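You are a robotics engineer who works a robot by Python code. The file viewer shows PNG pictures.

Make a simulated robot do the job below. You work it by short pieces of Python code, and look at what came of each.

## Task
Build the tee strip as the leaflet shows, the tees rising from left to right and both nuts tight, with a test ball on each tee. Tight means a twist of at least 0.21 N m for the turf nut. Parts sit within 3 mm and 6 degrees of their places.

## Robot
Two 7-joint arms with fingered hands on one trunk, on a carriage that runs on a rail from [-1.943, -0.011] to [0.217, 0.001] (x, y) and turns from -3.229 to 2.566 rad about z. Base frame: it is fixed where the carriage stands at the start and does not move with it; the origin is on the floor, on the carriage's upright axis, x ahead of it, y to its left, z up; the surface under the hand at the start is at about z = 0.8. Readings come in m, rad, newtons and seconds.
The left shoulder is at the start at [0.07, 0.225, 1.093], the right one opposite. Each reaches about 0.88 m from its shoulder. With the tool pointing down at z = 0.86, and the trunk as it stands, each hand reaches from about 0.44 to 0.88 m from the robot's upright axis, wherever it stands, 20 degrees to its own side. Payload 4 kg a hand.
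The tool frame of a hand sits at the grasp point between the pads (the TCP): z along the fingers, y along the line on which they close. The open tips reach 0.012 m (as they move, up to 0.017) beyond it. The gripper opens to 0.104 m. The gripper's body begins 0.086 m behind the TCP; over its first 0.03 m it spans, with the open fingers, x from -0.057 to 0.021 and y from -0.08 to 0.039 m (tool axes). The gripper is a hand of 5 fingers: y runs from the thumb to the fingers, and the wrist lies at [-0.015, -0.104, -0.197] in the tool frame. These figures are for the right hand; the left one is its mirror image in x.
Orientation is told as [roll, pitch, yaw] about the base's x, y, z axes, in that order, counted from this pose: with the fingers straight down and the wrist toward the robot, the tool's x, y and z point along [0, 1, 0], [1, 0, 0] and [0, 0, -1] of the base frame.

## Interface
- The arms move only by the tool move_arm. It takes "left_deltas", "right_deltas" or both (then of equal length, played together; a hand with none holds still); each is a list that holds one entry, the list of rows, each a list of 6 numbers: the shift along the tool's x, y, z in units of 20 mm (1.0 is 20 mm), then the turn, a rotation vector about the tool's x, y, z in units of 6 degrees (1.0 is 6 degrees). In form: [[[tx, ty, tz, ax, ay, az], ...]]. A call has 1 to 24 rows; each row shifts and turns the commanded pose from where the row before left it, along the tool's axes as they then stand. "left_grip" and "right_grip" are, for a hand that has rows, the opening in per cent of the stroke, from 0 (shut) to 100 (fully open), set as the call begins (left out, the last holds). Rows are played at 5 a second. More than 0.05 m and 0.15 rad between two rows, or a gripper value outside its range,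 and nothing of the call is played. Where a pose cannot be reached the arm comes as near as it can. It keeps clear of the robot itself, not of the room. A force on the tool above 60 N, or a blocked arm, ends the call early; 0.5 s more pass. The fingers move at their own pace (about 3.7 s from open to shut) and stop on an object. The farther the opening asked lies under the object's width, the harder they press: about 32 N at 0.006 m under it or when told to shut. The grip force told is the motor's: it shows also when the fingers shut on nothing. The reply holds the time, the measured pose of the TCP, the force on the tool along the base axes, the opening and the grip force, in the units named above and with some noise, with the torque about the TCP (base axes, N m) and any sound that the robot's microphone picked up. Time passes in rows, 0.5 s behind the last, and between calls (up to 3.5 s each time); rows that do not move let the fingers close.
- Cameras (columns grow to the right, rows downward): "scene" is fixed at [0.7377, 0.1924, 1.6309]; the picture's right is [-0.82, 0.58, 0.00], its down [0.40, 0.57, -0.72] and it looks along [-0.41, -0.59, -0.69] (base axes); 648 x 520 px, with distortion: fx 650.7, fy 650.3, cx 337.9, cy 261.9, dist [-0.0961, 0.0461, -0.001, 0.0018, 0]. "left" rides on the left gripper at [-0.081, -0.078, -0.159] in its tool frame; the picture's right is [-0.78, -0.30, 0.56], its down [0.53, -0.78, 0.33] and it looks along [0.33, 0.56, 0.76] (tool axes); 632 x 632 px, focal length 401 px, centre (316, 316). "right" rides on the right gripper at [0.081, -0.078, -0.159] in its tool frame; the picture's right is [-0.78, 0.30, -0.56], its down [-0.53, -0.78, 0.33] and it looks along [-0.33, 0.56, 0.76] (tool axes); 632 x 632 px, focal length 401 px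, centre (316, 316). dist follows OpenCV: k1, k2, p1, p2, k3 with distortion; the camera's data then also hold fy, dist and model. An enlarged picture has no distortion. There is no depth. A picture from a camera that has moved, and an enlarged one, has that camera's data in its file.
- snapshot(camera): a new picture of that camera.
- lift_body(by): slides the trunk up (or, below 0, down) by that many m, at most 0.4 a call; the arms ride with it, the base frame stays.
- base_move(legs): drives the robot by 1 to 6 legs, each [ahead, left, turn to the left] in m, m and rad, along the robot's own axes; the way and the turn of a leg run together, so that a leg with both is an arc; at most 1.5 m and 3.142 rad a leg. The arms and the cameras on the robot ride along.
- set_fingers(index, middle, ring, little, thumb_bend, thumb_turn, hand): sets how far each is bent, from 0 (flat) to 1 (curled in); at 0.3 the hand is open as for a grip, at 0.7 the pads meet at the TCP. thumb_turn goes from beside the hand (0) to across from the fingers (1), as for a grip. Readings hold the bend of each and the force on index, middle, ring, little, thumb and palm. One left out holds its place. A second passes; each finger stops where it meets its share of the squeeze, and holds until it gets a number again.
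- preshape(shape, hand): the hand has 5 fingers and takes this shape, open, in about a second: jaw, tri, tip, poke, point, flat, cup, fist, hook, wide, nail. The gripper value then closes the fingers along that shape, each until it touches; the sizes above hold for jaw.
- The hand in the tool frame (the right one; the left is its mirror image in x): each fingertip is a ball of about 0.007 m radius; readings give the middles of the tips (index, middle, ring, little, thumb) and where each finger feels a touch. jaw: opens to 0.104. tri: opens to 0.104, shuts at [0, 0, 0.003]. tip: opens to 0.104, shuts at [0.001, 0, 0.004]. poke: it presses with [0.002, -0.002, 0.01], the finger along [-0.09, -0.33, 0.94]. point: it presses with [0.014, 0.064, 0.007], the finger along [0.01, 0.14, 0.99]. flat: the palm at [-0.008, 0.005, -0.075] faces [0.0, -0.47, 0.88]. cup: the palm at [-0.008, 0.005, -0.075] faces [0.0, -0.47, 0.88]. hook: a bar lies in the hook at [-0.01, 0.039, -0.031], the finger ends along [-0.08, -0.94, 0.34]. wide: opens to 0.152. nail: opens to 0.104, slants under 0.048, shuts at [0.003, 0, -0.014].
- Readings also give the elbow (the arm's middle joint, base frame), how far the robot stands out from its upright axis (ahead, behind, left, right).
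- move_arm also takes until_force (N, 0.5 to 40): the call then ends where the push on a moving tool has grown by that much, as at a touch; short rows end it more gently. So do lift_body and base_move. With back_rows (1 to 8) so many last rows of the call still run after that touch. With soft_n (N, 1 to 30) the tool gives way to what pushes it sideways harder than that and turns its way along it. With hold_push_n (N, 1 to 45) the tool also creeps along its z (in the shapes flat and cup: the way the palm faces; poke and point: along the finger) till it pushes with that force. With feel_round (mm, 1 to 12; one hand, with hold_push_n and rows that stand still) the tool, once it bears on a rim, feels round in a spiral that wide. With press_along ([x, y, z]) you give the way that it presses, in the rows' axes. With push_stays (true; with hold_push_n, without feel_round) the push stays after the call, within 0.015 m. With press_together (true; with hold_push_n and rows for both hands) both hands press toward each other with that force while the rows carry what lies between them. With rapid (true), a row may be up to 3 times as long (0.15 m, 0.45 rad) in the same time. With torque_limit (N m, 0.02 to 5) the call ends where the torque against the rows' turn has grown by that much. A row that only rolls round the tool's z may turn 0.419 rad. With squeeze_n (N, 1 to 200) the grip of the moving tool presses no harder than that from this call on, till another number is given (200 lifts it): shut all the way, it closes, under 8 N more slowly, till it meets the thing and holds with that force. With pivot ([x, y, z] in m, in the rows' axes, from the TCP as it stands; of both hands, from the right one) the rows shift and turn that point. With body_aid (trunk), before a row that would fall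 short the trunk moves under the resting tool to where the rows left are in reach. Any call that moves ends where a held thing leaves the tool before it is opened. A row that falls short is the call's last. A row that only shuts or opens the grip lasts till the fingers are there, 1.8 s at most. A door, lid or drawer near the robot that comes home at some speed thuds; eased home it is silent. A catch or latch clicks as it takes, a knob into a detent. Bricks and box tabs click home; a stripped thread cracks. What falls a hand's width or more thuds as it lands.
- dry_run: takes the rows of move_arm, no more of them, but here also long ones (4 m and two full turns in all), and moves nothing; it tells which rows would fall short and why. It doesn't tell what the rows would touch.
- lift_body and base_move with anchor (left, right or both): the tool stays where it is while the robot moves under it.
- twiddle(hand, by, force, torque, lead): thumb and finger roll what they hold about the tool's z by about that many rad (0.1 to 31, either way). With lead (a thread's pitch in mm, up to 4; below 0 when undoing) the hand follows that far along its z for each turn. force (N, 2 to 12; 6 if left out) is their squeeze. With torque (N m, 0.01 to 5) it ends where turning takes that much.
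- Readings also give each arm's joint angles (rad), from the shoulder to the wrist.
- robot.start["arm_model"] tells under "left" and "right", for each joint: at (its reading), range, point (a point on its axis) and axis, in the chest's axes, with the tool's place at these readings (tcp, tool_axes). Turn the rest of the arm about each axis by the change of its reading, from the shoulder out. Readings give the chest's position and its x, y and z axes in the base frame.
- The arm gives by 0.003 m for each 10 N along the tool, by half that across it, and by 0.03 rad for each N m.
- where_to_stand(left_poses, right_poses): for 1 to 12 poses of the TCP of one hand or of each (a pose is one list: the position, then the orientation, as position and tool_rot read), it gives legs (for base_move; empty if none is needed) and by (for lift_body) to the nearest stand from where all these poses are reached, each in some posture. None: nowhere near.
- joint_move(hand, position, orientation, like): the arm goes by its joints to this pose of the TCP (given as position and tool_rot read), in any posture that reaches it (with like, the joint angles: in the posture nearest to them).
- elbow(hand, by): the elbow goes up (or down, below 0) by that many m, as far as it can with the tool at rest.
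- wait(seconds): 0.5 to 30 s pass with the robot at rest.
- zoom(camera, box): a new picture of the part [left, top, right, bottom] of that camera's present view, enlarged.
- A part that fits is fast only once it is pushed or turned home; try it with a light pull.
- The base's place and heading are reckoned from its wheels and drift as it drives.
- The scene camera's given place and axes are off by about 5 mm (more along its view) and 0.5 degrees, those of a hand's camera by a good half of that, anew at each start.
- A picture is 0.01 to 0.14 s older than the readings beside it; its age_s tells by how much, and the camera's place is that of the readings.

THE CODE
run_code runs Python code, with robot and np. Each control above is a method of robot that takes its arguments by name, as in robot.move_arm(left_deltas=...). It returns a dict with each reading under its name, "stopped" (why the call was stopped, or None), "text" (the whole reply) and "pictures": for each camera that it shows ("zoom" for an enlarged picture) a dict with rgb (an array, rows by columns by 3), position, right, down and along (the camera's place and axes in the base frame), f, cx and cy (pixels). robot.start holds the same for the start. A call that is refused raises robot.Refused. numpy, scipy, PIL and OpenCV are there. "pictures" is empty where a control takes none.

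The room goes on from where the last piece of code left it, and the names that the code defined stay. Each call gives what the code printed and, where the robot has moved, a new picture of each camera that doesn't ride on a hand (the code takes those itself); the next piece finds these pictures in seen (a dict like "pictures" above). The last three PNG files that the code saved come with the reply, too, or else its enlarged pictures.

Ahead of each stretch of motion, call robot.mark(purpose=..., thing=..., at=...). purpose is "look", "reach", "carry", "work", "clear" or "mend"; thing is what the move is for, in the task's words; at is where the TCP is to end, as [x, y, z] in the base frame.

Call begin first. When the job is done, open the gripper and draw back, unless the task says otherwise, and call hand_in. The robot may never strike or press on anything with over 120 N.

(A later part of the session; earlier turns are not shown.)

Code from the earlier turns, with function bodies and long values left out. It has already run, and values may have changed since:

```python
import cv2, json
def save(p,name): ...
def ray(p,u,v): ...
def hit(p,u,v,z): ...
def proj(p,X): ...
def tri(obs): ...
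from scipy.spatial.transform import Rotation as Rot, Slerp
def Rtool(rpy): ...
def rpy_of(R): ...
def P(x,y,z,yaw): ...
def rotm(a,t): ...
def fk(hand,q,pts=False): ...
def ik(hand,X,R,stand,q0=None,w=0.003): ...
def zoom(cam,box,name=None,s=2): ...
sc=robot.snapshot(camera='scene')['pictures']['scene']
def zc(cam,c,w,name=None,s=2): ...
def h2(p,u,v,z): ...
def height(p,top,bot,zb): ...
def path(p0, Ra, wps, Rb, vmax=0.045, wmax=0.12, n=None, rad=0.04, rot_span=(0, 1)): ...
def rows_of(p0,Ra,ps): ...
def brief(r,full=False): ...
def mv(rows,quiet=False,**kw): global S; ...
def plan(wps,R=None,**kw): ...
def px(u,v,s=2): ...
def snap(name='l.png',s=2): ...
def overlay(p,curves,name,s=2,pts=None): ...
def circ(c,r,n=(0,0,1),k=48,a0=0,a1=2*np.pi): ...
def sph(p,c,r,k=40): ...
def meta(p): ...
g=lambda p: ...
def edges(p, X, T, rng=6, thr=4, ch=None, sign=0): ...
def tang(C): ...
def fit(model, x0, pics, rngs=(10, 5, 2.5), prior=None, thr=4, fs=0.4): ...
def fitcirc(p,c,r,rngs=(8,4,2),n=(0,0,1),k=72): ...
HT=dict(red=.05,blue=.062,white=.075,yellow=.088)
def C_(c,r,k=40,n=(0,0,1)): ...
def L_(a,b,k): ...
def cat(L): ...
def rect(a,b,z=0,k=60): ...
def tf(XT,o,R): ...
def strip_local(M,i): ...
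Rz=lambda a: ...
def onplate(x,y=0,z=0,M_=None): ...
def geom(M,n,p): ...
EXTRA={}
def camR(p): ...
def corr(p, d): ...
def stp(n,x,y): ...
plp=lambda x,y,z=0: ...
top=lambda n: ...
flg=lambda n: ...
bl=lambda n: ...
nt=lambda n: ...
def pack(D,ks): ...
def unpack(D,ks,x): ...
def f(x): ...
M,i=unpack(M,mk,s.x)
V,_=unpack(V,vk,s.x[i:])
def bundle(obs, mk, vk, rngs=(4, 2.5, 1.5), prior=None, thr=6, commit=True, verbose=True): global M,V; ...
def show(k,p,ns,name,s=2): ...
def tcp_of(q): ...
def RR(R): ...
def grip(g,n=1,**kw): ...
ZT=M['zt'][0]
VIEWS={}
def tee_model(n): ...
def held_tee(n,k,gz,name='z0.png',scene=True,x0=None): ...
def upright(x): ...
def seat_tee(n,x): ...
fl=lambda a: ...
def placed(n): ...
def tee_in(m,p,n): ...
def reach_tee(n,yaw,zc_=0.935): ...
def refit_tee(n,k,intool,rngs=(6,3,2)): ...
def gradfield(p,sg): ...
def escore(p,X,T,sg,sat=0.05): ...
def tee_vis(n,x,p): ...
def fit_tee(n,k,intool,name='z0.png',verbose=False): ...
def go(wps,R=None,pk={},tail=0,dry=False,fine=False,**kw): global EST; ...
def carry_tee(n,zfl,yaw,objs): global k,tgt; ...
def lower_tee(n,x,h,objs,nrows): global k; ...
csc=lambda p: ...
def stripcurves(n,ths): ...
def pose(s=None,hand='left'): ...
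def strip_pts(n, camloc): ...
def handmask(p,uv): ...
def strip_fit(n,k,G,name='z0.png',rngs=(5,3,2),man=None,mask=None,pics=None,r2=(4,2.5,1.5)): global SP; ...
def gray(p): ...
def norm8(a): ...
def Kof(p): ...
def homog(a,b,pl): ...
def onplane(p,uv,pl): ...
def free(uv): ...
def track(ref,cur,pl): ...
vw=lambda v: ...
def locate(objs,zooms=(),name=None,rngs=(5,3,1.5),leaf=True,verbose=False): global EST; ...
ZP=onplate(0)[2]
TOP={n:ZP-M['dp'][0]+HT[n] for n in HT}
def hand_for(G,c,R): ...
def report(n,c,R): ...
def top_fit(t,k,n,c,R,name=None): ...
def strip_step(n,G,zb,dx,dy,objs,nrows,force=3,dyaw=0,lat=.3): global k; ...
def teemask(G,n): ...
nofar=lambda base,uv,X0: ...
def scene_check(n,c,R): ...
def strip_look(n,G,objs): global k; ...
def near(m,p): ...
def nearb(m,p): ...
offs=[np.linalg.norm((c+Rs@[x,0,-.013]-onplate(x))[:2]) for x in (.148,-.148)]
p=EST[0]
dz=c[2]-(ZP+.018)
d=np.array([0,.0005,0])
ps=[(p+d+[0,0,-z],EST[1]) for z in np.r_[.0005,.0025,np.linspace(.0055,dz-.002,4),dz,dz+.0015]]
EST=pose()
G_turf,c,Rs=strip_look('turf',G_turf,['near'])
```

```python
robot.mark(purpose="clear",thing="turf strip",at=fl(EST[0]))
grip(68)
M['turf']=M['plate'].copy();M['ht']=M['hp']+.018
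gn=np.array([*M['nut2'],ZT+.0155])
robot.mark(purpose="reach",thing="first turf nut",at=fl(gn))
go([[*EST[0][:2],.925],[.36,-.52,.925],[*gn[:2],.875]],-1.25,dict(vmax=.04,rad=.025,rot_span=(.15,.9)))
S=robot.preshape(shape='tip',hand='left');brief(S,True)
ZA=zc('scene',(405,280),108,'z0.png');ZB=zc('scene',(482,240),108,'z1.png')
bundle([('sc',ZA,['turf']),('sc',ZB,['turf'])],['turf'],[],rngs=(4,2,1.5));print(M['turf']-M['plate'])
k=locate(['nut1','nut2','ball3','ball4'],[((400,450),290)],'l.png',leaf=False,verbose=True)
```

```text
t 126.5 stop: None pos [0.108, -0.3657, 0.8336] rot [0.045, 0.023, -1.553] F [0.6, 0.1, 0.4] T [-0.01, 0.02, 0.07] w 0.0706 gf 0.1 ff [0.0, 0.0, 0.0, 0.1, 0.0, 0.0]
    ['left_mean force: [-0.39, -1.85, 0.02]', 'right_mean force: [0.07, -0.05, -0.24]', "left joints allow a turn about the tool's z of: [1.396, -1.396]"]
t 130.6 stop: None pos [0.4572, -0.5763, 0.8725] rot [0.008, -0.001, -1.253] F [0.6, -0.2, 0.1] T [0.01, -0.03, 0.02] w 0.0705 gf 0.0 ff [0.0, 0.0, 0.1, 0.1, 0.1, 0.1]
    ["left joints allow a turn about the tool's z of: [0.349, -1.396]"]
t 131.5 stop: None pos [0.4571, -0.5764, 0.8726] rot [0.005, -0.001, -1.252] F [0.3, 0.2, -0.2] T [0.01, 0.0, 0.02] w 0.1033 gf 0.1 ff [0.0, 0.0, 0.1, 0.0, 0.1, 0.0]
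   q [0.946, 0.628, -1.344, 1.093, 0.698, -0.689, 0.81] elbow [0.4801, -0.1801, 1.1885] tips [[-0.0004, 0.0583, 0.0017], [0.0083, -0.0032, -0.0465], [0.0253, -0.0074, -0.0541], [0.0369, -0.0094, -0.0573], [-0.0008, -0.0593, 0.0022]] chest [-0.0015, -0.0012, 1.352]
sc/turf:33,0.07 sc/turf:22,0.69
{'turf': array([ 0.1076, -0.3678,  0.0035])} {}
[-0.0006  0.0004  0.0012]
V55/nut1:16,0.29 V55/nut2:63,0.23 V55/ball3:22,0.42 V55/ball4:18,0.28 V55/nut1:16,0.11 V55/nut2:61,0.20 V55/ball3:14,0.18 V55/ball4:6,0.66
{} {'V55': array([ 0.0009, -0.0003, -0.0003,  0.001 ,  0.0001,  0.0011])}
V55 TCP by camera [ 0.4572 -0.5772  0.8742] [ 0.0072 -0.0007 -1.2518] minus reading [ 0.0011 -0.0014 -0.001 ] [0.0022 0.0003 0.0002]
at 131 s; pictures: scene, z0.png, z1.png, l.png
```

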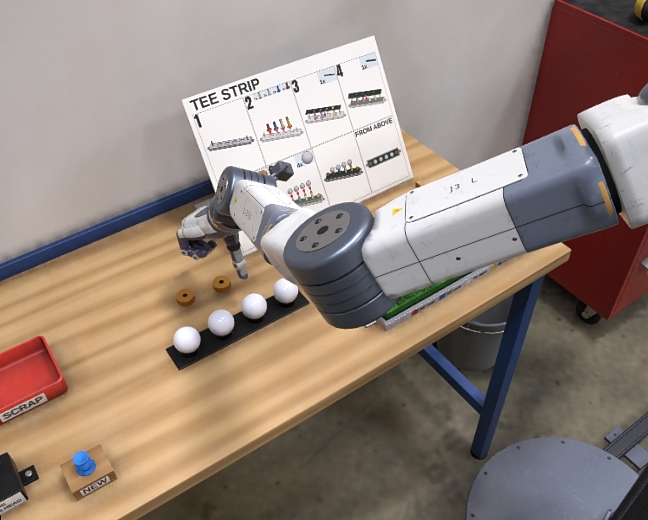

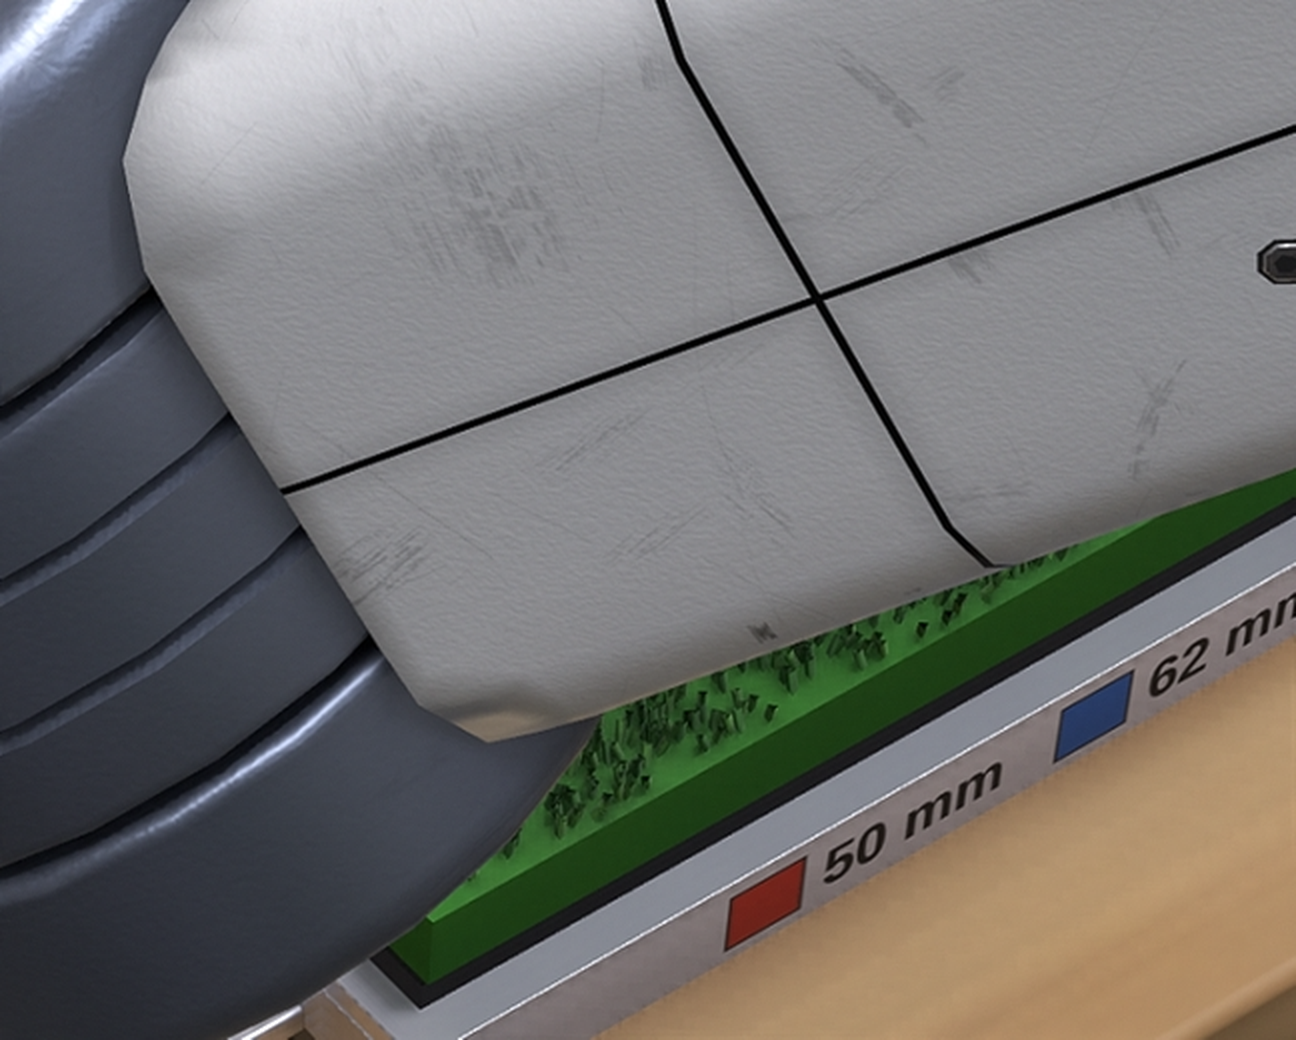

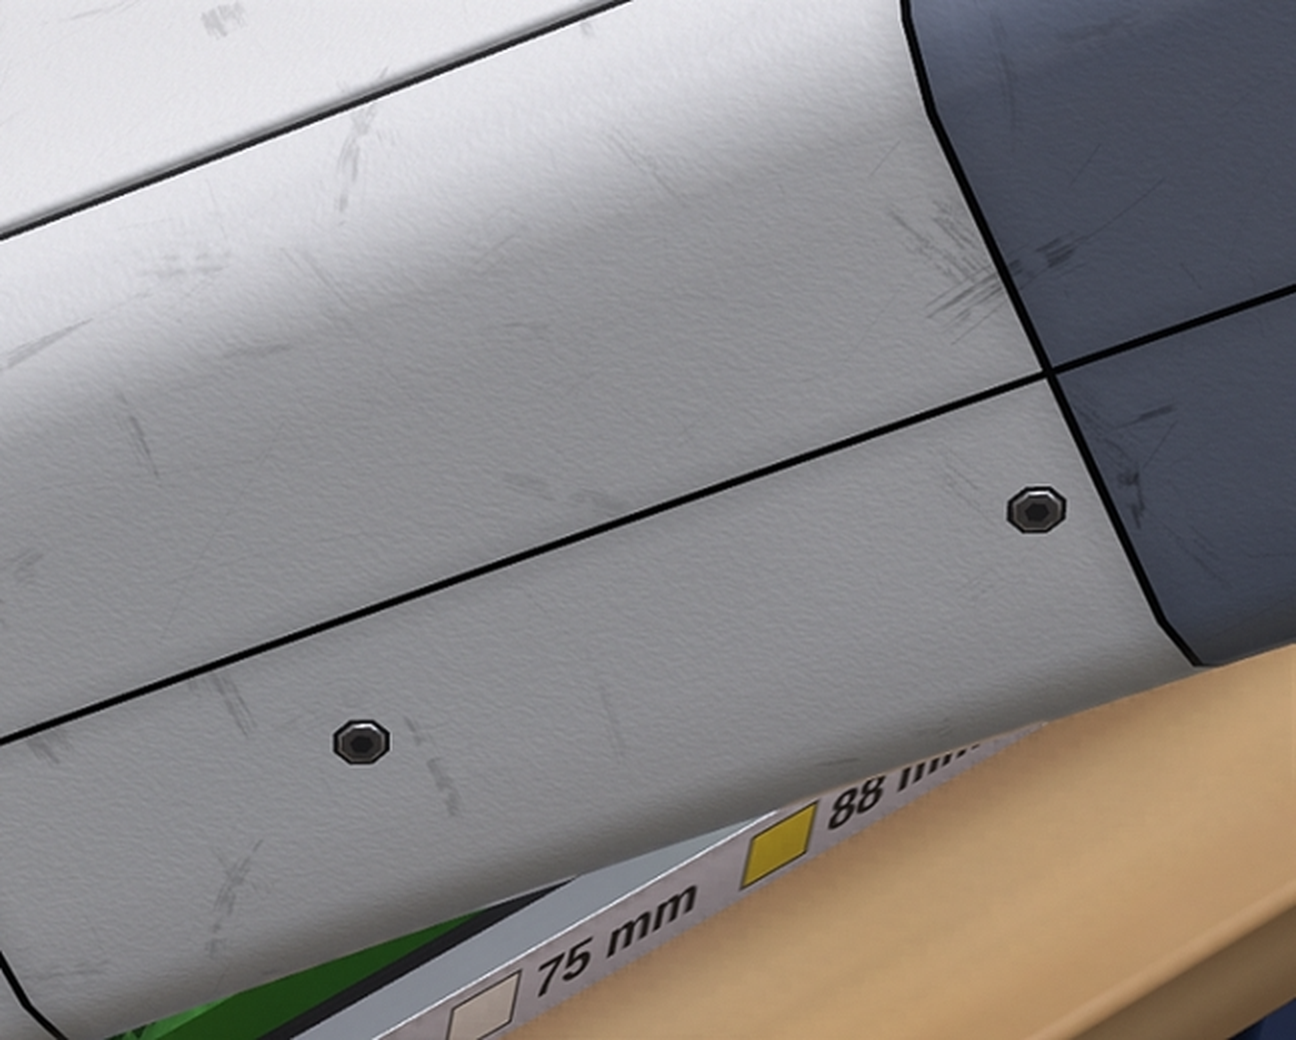

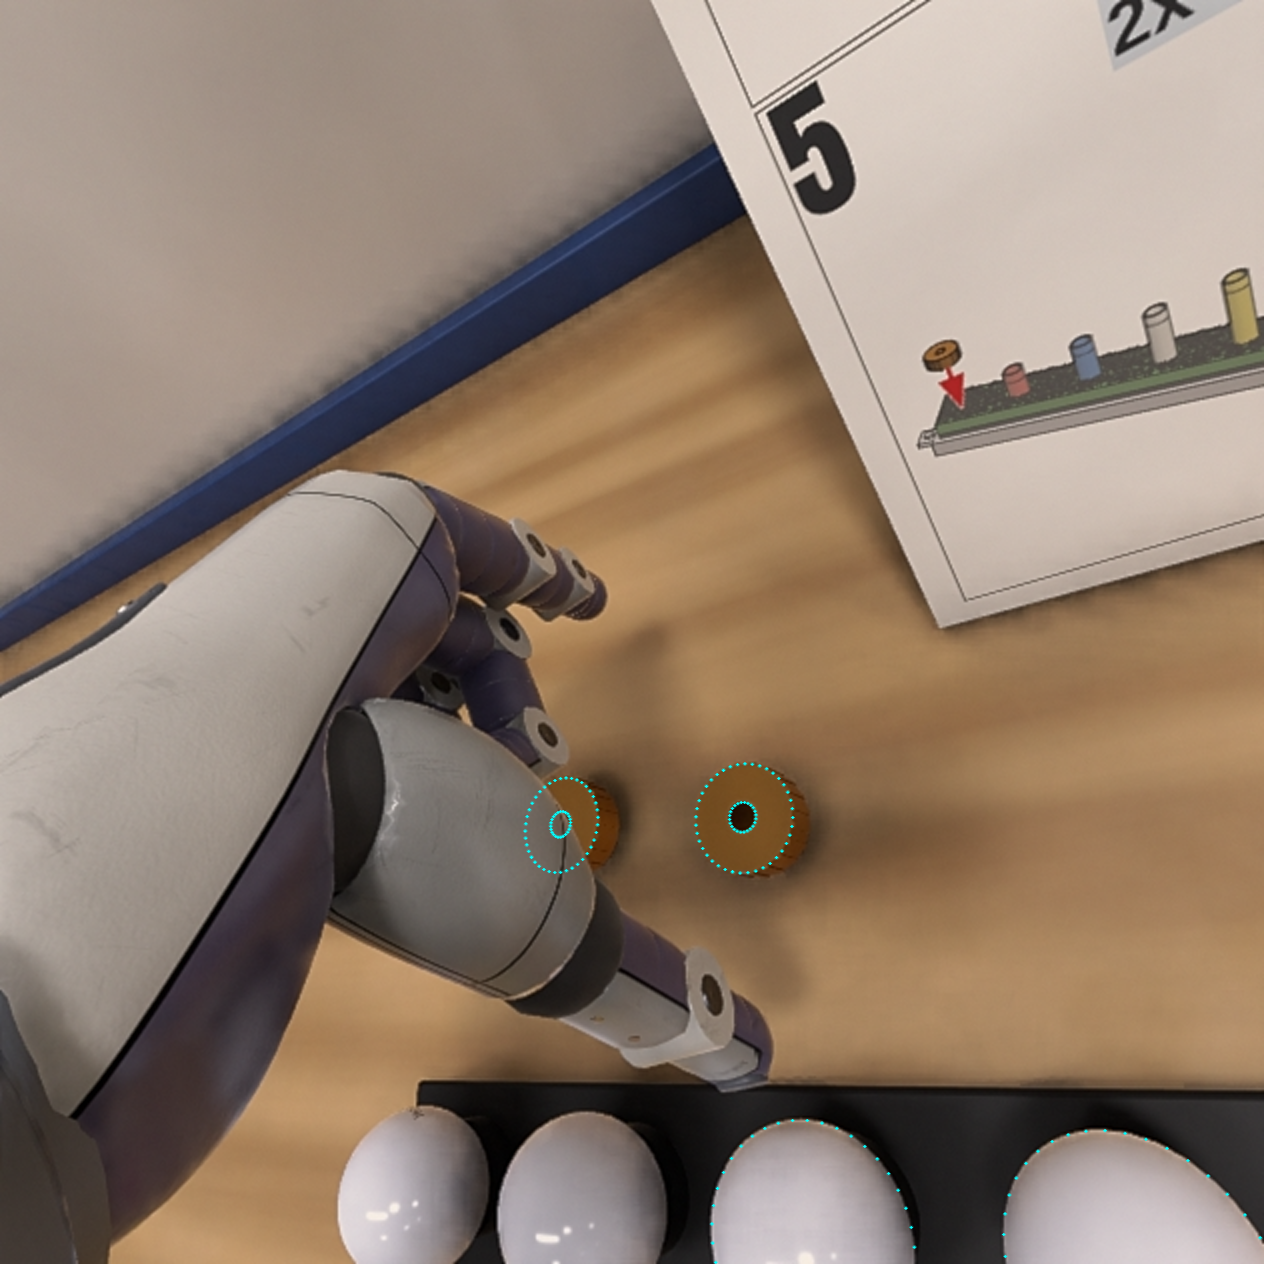

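```python
Rn=RR(-1.25);gn=np.array([*M['nut2'],ZT+.0155])-Rn@[-.0005,0,0]
go([gn],Rn,dict(n=8),fine=True,left_grip=38,squeeze_n=8);brief(S,True)
k=locate(['nut1','nut2','ball3','ball4'],[((330,400),160)],leaf=False,verbose=True)
print('nut in tool',EST[1].T@(np.array([*M['nut2'],ZT+.0114])-EST[0]))
tips=np.array(S['left_fingertips'])@EST[1].T+EST[0]
pl_=corr(zc('left',(325,390),160),V[k]);overlay(pl_,[sph(pl_,t,.007) for t in tips[[0,4]]]+[circ([*M['nut2'],ZT+z],.0155) for z in (.0174,.0054)],'z0.png')
pf=csc(zc('scene',(221,275),80));overlay(pf,[sph(pf,t,.007) for t in tips[[0,4]]]+[circ([*M['nut2'],ZT+z],.0155) for z in (.0174,.0054)],'z1.png')
```

```text
t 133.9 stop: None pos [0.4593, -0.5774, 0.8172] rot [-0.005, -0.001, -1.249] F [0.5, -0.2, -0.6] T [0.02, 0.03, 0.0] w 0.0395 gf 0.1 ff [0.1, 0.1, 0.0, 0.0, 0.1, 0.0]
    ["left joints allow a turn about the tool's z of: [0.175, -1.047]"]
t 133.9 stop: None pos [0.4593, -0.5774, 0.8172] rot [-0.005, -0.001, -1.249] F [0.5, -0.2, -0.6] T [0.02, 0.03, 0.0] w 0.0395 gf 0.1 ff [0.1, 0.1, 0.0, 0.0, 0.1, 0.0]
    ["left joints allow a turn about the tool's z of: [0.175, -1.047]"]
   q [0.888, 0.524, -1.342, 0.876, 0.712, -0.548, 0.75] elbow [0.4507, -0.1901, 1.1635] tips [[-0.0001, 0.0264, 0.0039], [0.0094, -0.0041, -0.0469], [0.0253, -0.0069, -0.0546], [0.0378, -0.0084, -0.0613], [0.0005, -0.0281, 0.0037]] chest [-0.0015, -0.0012, 1.352]
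V56/nut2:59,0.35 V56/ball3:15,0.30 V56/ball4:11,0.07 V56/nut2:57,0.53
{} {'V56': array([-0.001 , -0.0002,  0.0005,  0.0003,  0.0014, -0.0005])}
V56 TCP by camera [ 0.4587 -0.5776  0.8189] [-0.0058  0.0004 -1.2494] minus reading [ 0.0004 -0.0008 -0.0009] [-0.0008  0.0014 -0.0004] 
nut in tool [-0.0005 -0.0009  0.0045]
at 134 s; pictures: scene, z0.png, z1.png
```

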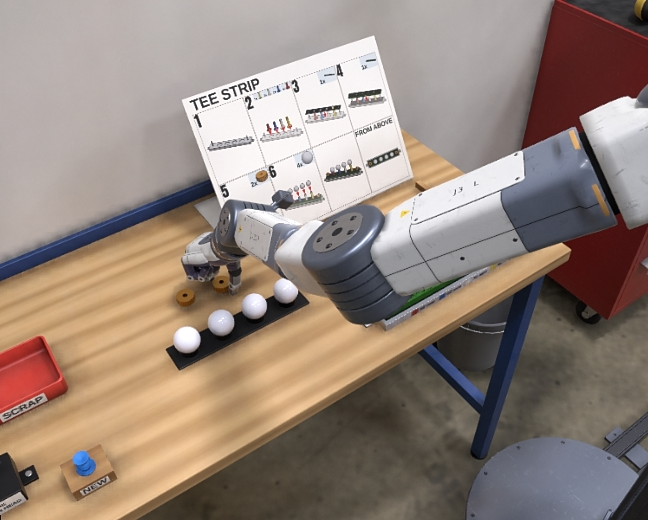

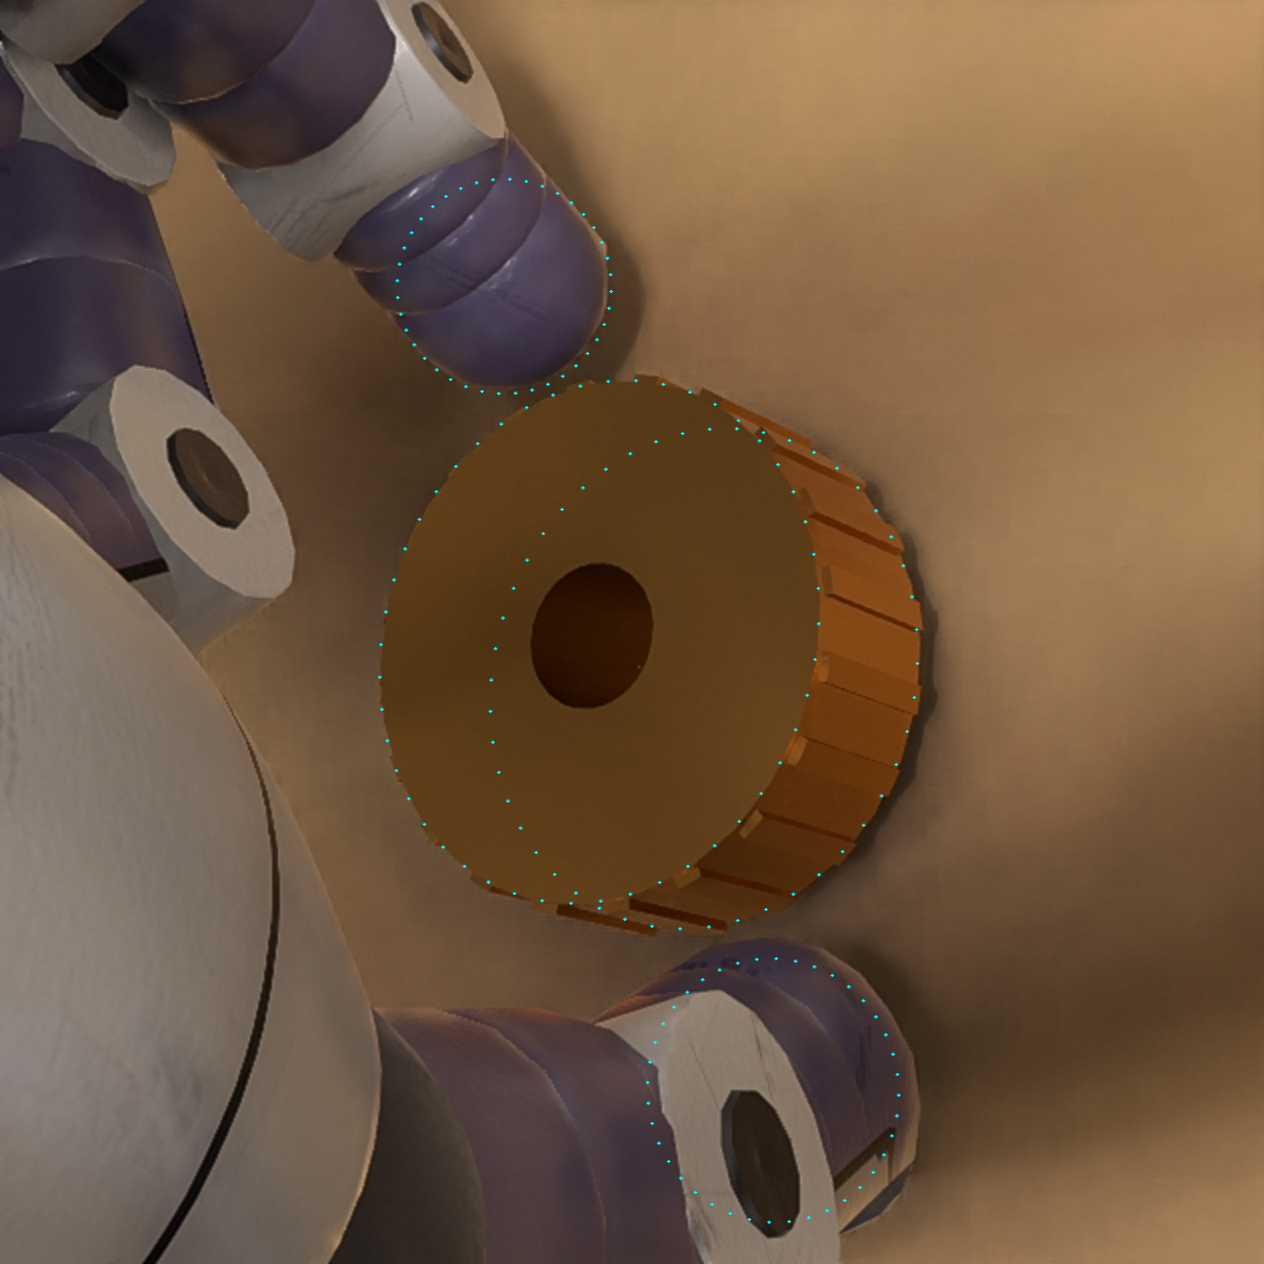

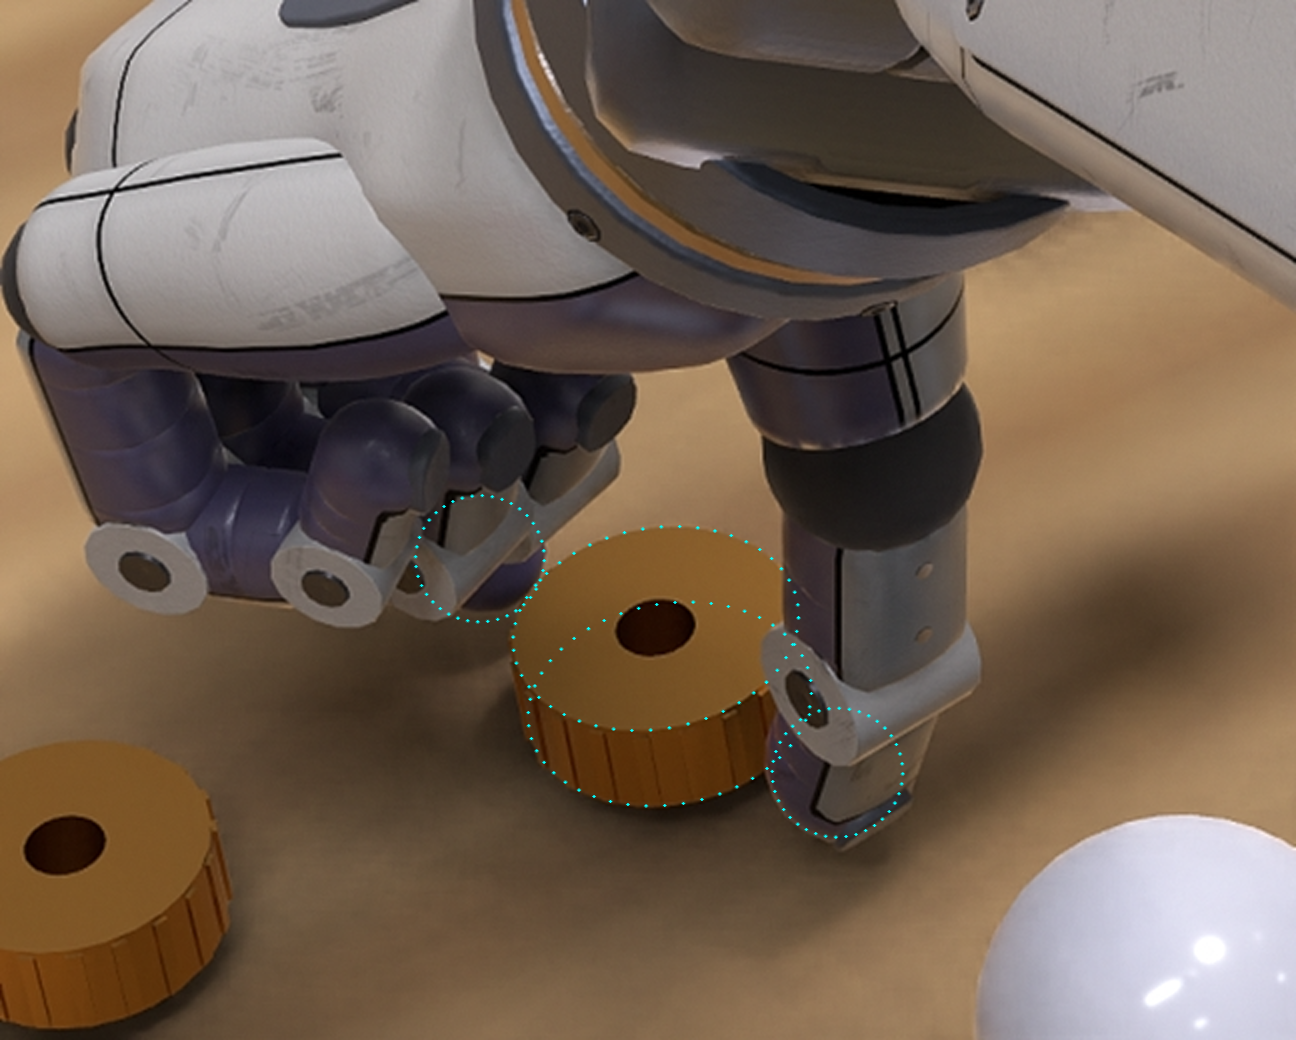

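```python
def nut_model(x,p):
    a=np.array([x[3],x[4],1.]);a/=np.linalg.norm(a);t=np.array(x[:3])
    return cat([C_(t,M['rn'][0],48,a),C_(t,M['rn'][1],96,a),C_(t-a*.012,M['rn'][1],96,a)])
def fit_nut(k,intool,name='z0.png',scene=False,tilt=(0,0)):
    t=EST[0]+EST[1]@np.array(intool);base=corr(VIEWS[k][0][0][1],V[k])
    pic=corr(zc('left',proj(base,t-[0,0,.005]),125),V[k])
    X,T=nut_model([*t,*tilt],pic);d=pic['position']-t;vis=np.ones(len(X),bool);vis[144:]=((X[144:]-t)[:,:2]@d[:2])/np.linalg.norm(d[:2])>.003
    tips=np.array(S['left_fingertips'])@EST[1].T+EST[0];uv=proj(pic,X)
    th=cv2.convexHull(proj(pic,np.r_[sph(pic,tips[4],.0095),sph(pic,tips[4]+EST[1]@[0,-.012,-.035],.013)]).astype(np.float32))
    vis&=np.array([cv2.pointPolygonTest(th,(float(a),float(b)),False)<0 for a,b in uv])
    gr=np.arange(-.004,.00401,.00025)
    sco=np.array([[escore(pic,X[vis]+[dx,dy,0],T[vis],2.0,.1) for dy in gr] for dx in gr]);i,j=np.unravel_index(sco.argmax(),sco.shape)
    m=lambda x,p:tuple(z[vis] for z in nut_model(x,p))
    x,E,q=fit(m,[*(t+[gr[i],gr[j],0]),*tilt],[pic],(7,4,3,2),thr=4)
    a=np.array([x[3],x[4],1.]);a/=np.linalg.norm(a)
    print('nut top',x,q,'of',vis.sum(),'in tool',EST[1].T@(x[:3]-EST[0]),'bottom minus stud top',(x[:3]-a*.0174-stud)*1000)
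    overlay(pic,[m(x,pic)[0],circ(stud,.004,k=16)],name)
    if scene:
        pf=csc(zc('scene',proj(csc(sc),stud),80));overlay(pf,[nut_model(x,pf)[0][::2],circ(stud,.004,k=16)],'z1.png')
    return x
def in_top(n):
    return lambda m,p: C_([*m['in_'+n],TOP[n]],m['ri'][0],40)
for n in HT: EXTRA['top_'+n]=in_top(n)
grip(0,squeeze_n=8);brief(S,True)
assert S['left_finger forces'][0]>2 and S['left_width']>.024
stud=onplate(.148,0,M['hs'][0])
k=locate(['ball3','ball4','nut2'],[],leaf=False)
x=fit_nut(k,[-.0005,-.0005,-.0015]);it=EST[1].T@(x[:3]-EST[0])
Rn=RR(-1.3);h=stud+[0,0,.0174+.005]-Rn@it
robot.mark(purpose="carry",thing="first turf nut",at=fl(h-[0,0,.007]))
go([[*EST[0][:2],.9],[*h[:2],.9],h],Rn,dict(vmax=.035,rad=.02),fine=True)
k=locate(['plate','turf','top_red','top_blue'],[((480,300),290),((380,450),200)],'l.png',verbose=True)
x=fit_nut(k,it,scene=True)
```

```text
t 135.5 stop: None pos [0.4613, -0.5768, 0.8161] rot [-0.003, -0.001, -1.249] F [-0.7, 0.4, -0.1] T [0.0, 0.01, 0.03] w 0.0278 gf 8.3 ff [7.3, 0.1, 0.0, 0.0, 7.4, 0.0]
    ['left_mean force: [-0.15, 0.06, 0.11]', 'left_touch: [[0.0005, 0.0145, 0.0039], -, -, -, [0.0003, -0.0151, 0.0028]]', 'right_mean force: [-0.3, -0.25, -0.08]', "left joints allow a turn about the tool's z of: [0.175, -1.047]"]
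t 135.5 stop: None pos [0.4613, -0.5768, 0.8161] rot [-0.003, -0.001, -1.249] F [-0.7, 0.4, -0.1] T [0.0, 0.01, 0.03] w 0.0278 gf 8.3 ff [7.3, 0.1, 0.0, 0.0, 7.4, 0.0]
    ['left_mean force: [-0.15, 0.06, 0.11]', 'left_touch: [[0.0005, 0.0145, 0.0039], -, -, -, [0.0003, -0.0151, 0.0028]]', 'right_mean force: [-0.3, -0.25, -0.08]', "left joints allow a turn about the tool's z of: [0.175, -1.047]"]
   q [0.887, 0.524, -1.342, 0.874, 0.712, -0.546, 0.75] elbow [0.4477, -0.1903, 1.1651] tips [[0.0008, 0.0206, 0.0035], [0.0087, -0.0039, -0.0543], [0.0241, -0.0066, -0.0614], [0.0358, -0.0072, -0.0661], [0.0001, -0.0211, 0.003]] chest [-0.0014, -0.0013, 1.352]
V57 TCP by camera [ 0.4594 -0.5771  0.8165] [-0.0042 -0.0001 -1.2486] minus reading [-0.0009 -0.0009 -0.0022] [-0.0012  0.0009  0.0004] 
nut top [ 0.4583 -0.577   0.8194  0.0037 -0.0018] (130, 0.44, 0.78) of 148 in tool [-0.001  -0.0004 -0.003 ] bottom minus stud top [ 202.083  -209.1128  -56.4663]
t 139.0 stop: None pos [0.2582, -0.3687, 0.8771] rot [-0.001, -0.003, -1.299] F [-0.6, 0.4, -0.5] T [0.01, -0.03, 0.02] w 0.0262 gf 7.8 ff [7.0, 0.1, 0.1, 0.0, 7.1, 0.0]
    ['left_touch: [[-0.0002, 0.0153, 0.0043], -, -, -, [0.001, -0.0149, 0.0041]]', "left joints allow a turn about the tool's z of: [1.222, -1.745]"]
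V58/plate:37,0.77 V58/turf:95,0.32 V58/top_red:40,0.31 V58/top_blue:29,0.22 V58/plate:28,0.44 V58/turf:72,0.62 V58/top_red:40,0.27 V58/top_blue:24,0.08 V58/plate:9,0.62 V58/turf:40,0.43 V58/top_red:36,0.33
{} {'V58': array([ 0.0003,  0.0012, -0.0015,  0.001 ,  0.0004,  0.0006])}
V58 TCP by camera [ 0.2565 -0.3685  0.8795] [-0.0023 -0.0046 -1.3007] minus reading [-0.0007 -0.0004 -0.0002] [-0.0013 -0.0016 -0.0017] ('leaf', 105, 0.1)
nut top [ 0.2557 -0.368   0.8821 -0.0108  0.014 ] (129, 0.52, 0.74) of 151 in tool [-0.0006 -0.0007 -0.0026] bottom minus stud top [-0.2759 -0.3366  6.2307]
at 139 s; pictures: scene, l.png, z0.png, z1.png
```

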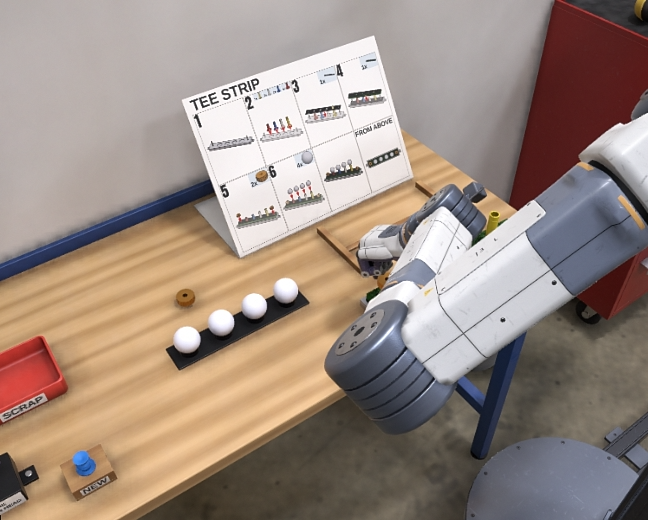

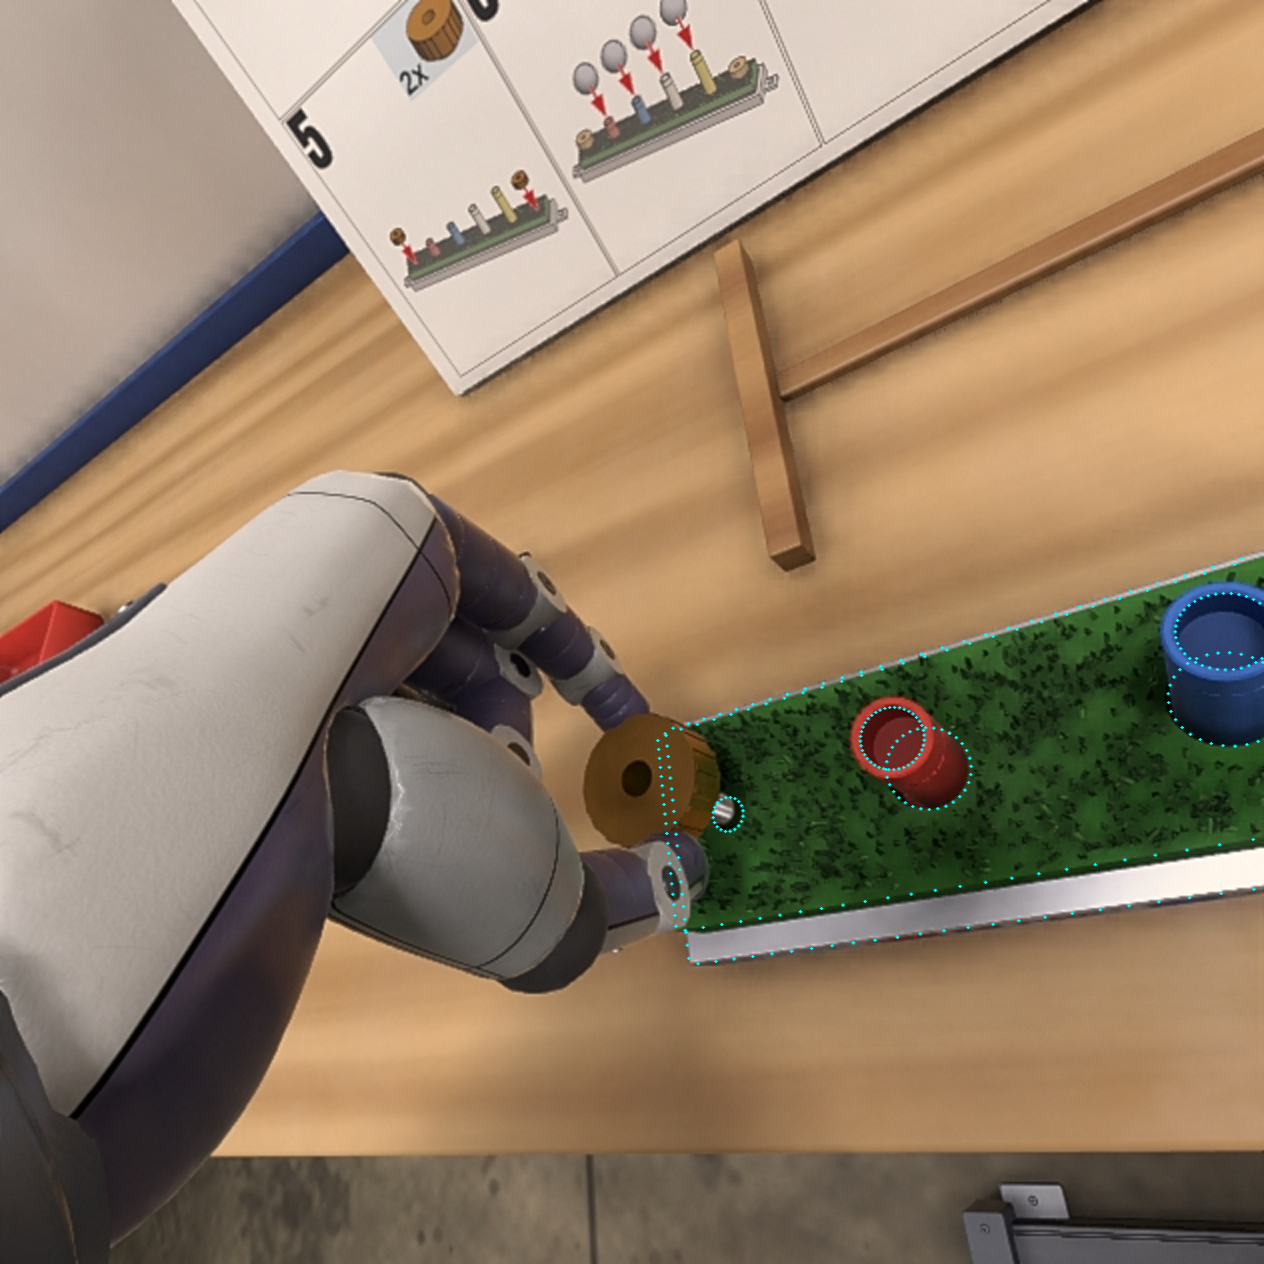

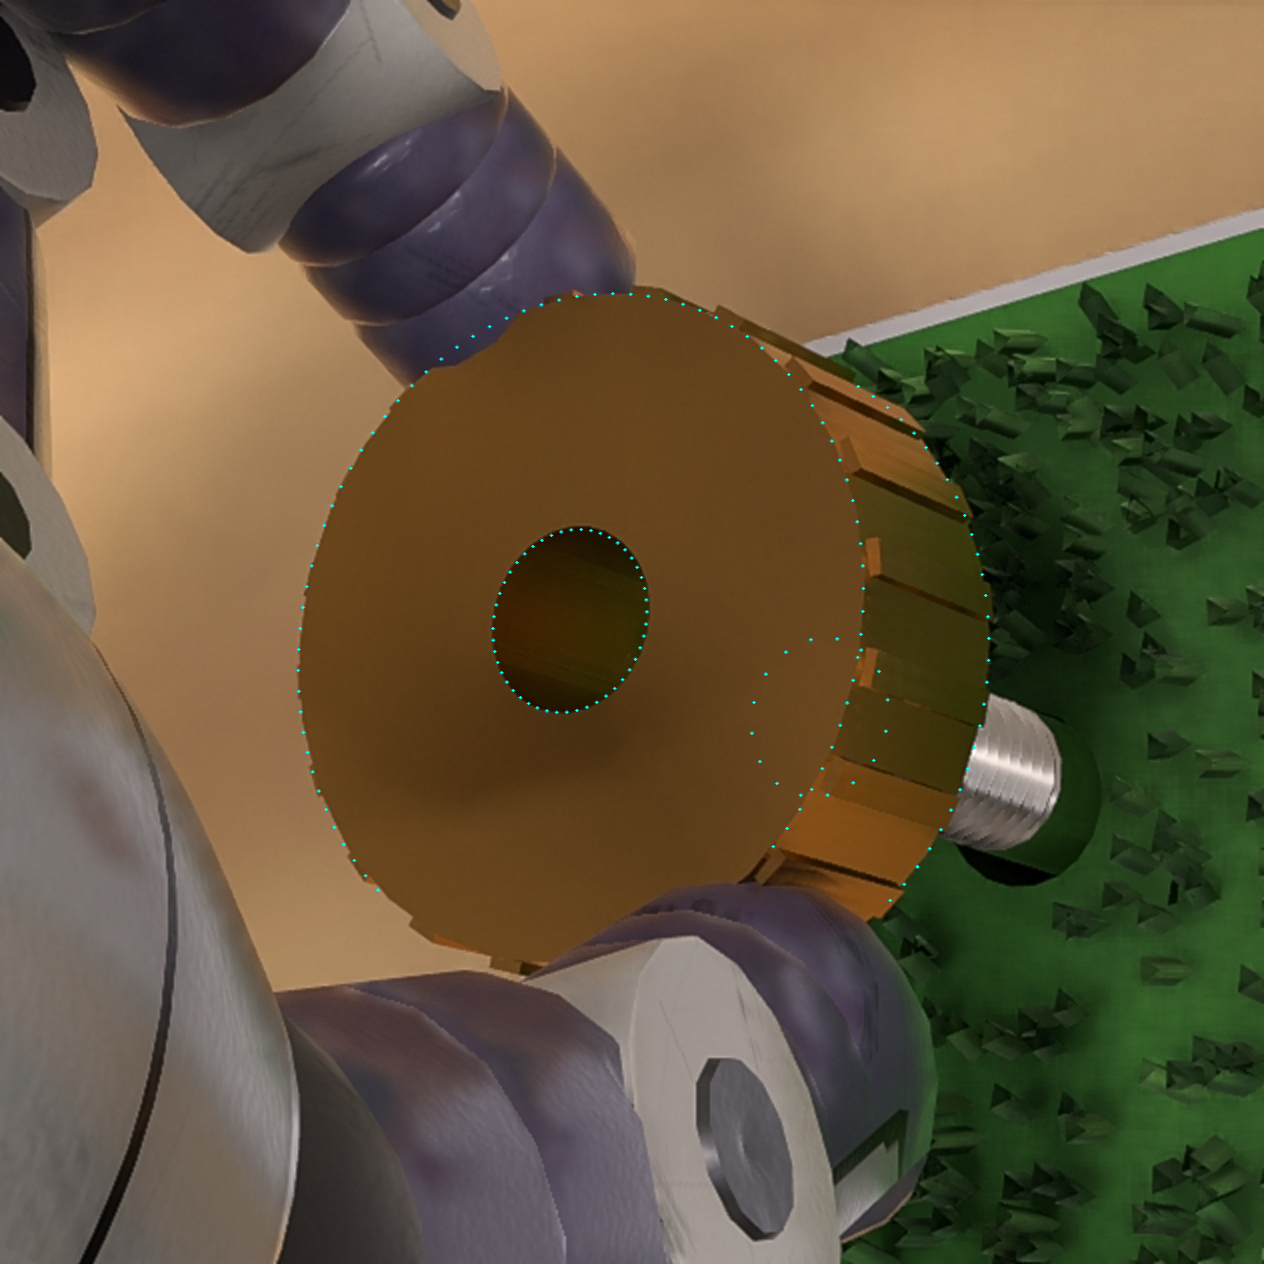

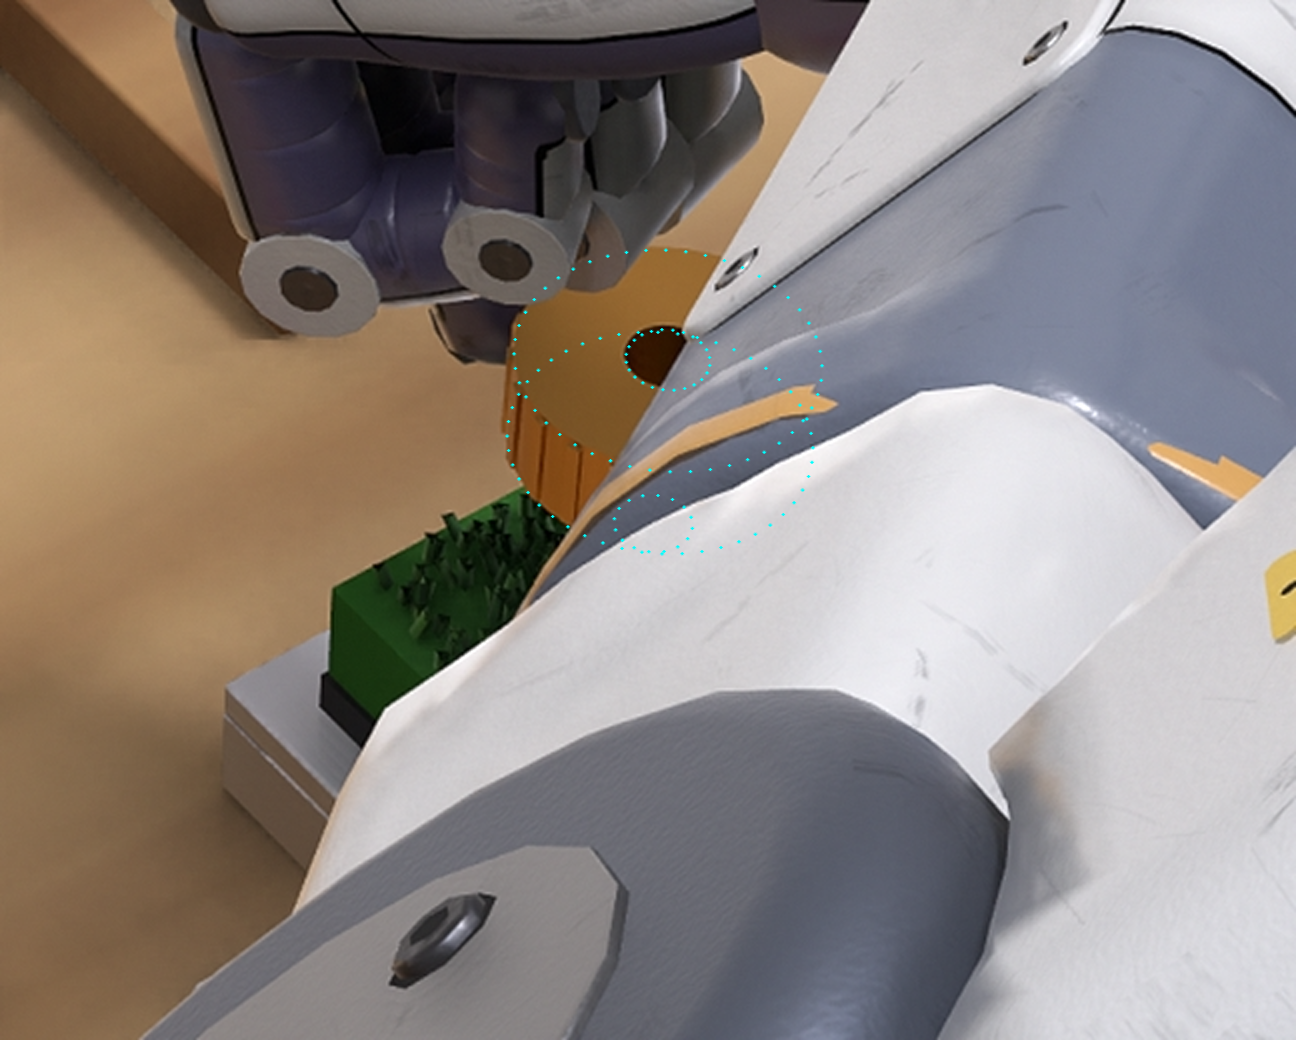

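```python
pz=corr(zc('left',(360,405),50),V[k])
overlay(pz,[np.array([stud+[-.0033,.0022,-z] for z in np.arange(0.008,.0201,.001)])],'z2.png')
a=np.array([x[3],x[4],1.]);o=x[:3]-a*.0174-stud;p=EST[0];d=np.array([-o[0],-o[1],0])
ps=[(p+d+[0,0,-z],EST[1]) for z in np.arange(.002,.0181,.002)]
mv(rows_of(p,EST[1],ps),until_force=3);EST=pose()
NOB=['near','top_red','top_blue'];NZ=[((500,370),260)]
k=locate(NOB,NZ)
x=fit_nut(k,it,scene=True)
```

```text
t 141.2 stop: None pos [0.2587, -0.3669, 0.8602] rot [-0.001, -0.003, -1.299] F [-0.3, 0.9, -0.3] T [0.02, 0.0, -0.05] w 0.0262 gf 8.6 ff [7.2, 0.1, 0.0, 0.0, 7.2, 0.0]
    ['left_touch: [[0.0001, 0.0147, 0.0043], -, -, -, [0.0012, -0.0153, 0.0031]]', "left joints allow a turn about the tool's z of: [1.222, -1.222]"]
V59 TCP by camera [ 0.2573 -0.3679  0.8627] [-0.0005 -0.0026 -1.3001] minus reading [-0.0004 -0.0016 -0.0001] [ 0.0005  0.0004 -0.0011] ('leaf', 90, 0.09)
nut top [ 0.2566 -0.3674  0.8652  0.0125  0.021 ] (128, 0.48, 0.71) of 151 in tool [-0.0006 -0.0007 -0.0026] bottom minus stud top [  0.2132   0.1291 -10.6824]
at 141 s; pictures: scene, z2.png, z0.png, z1.png
```

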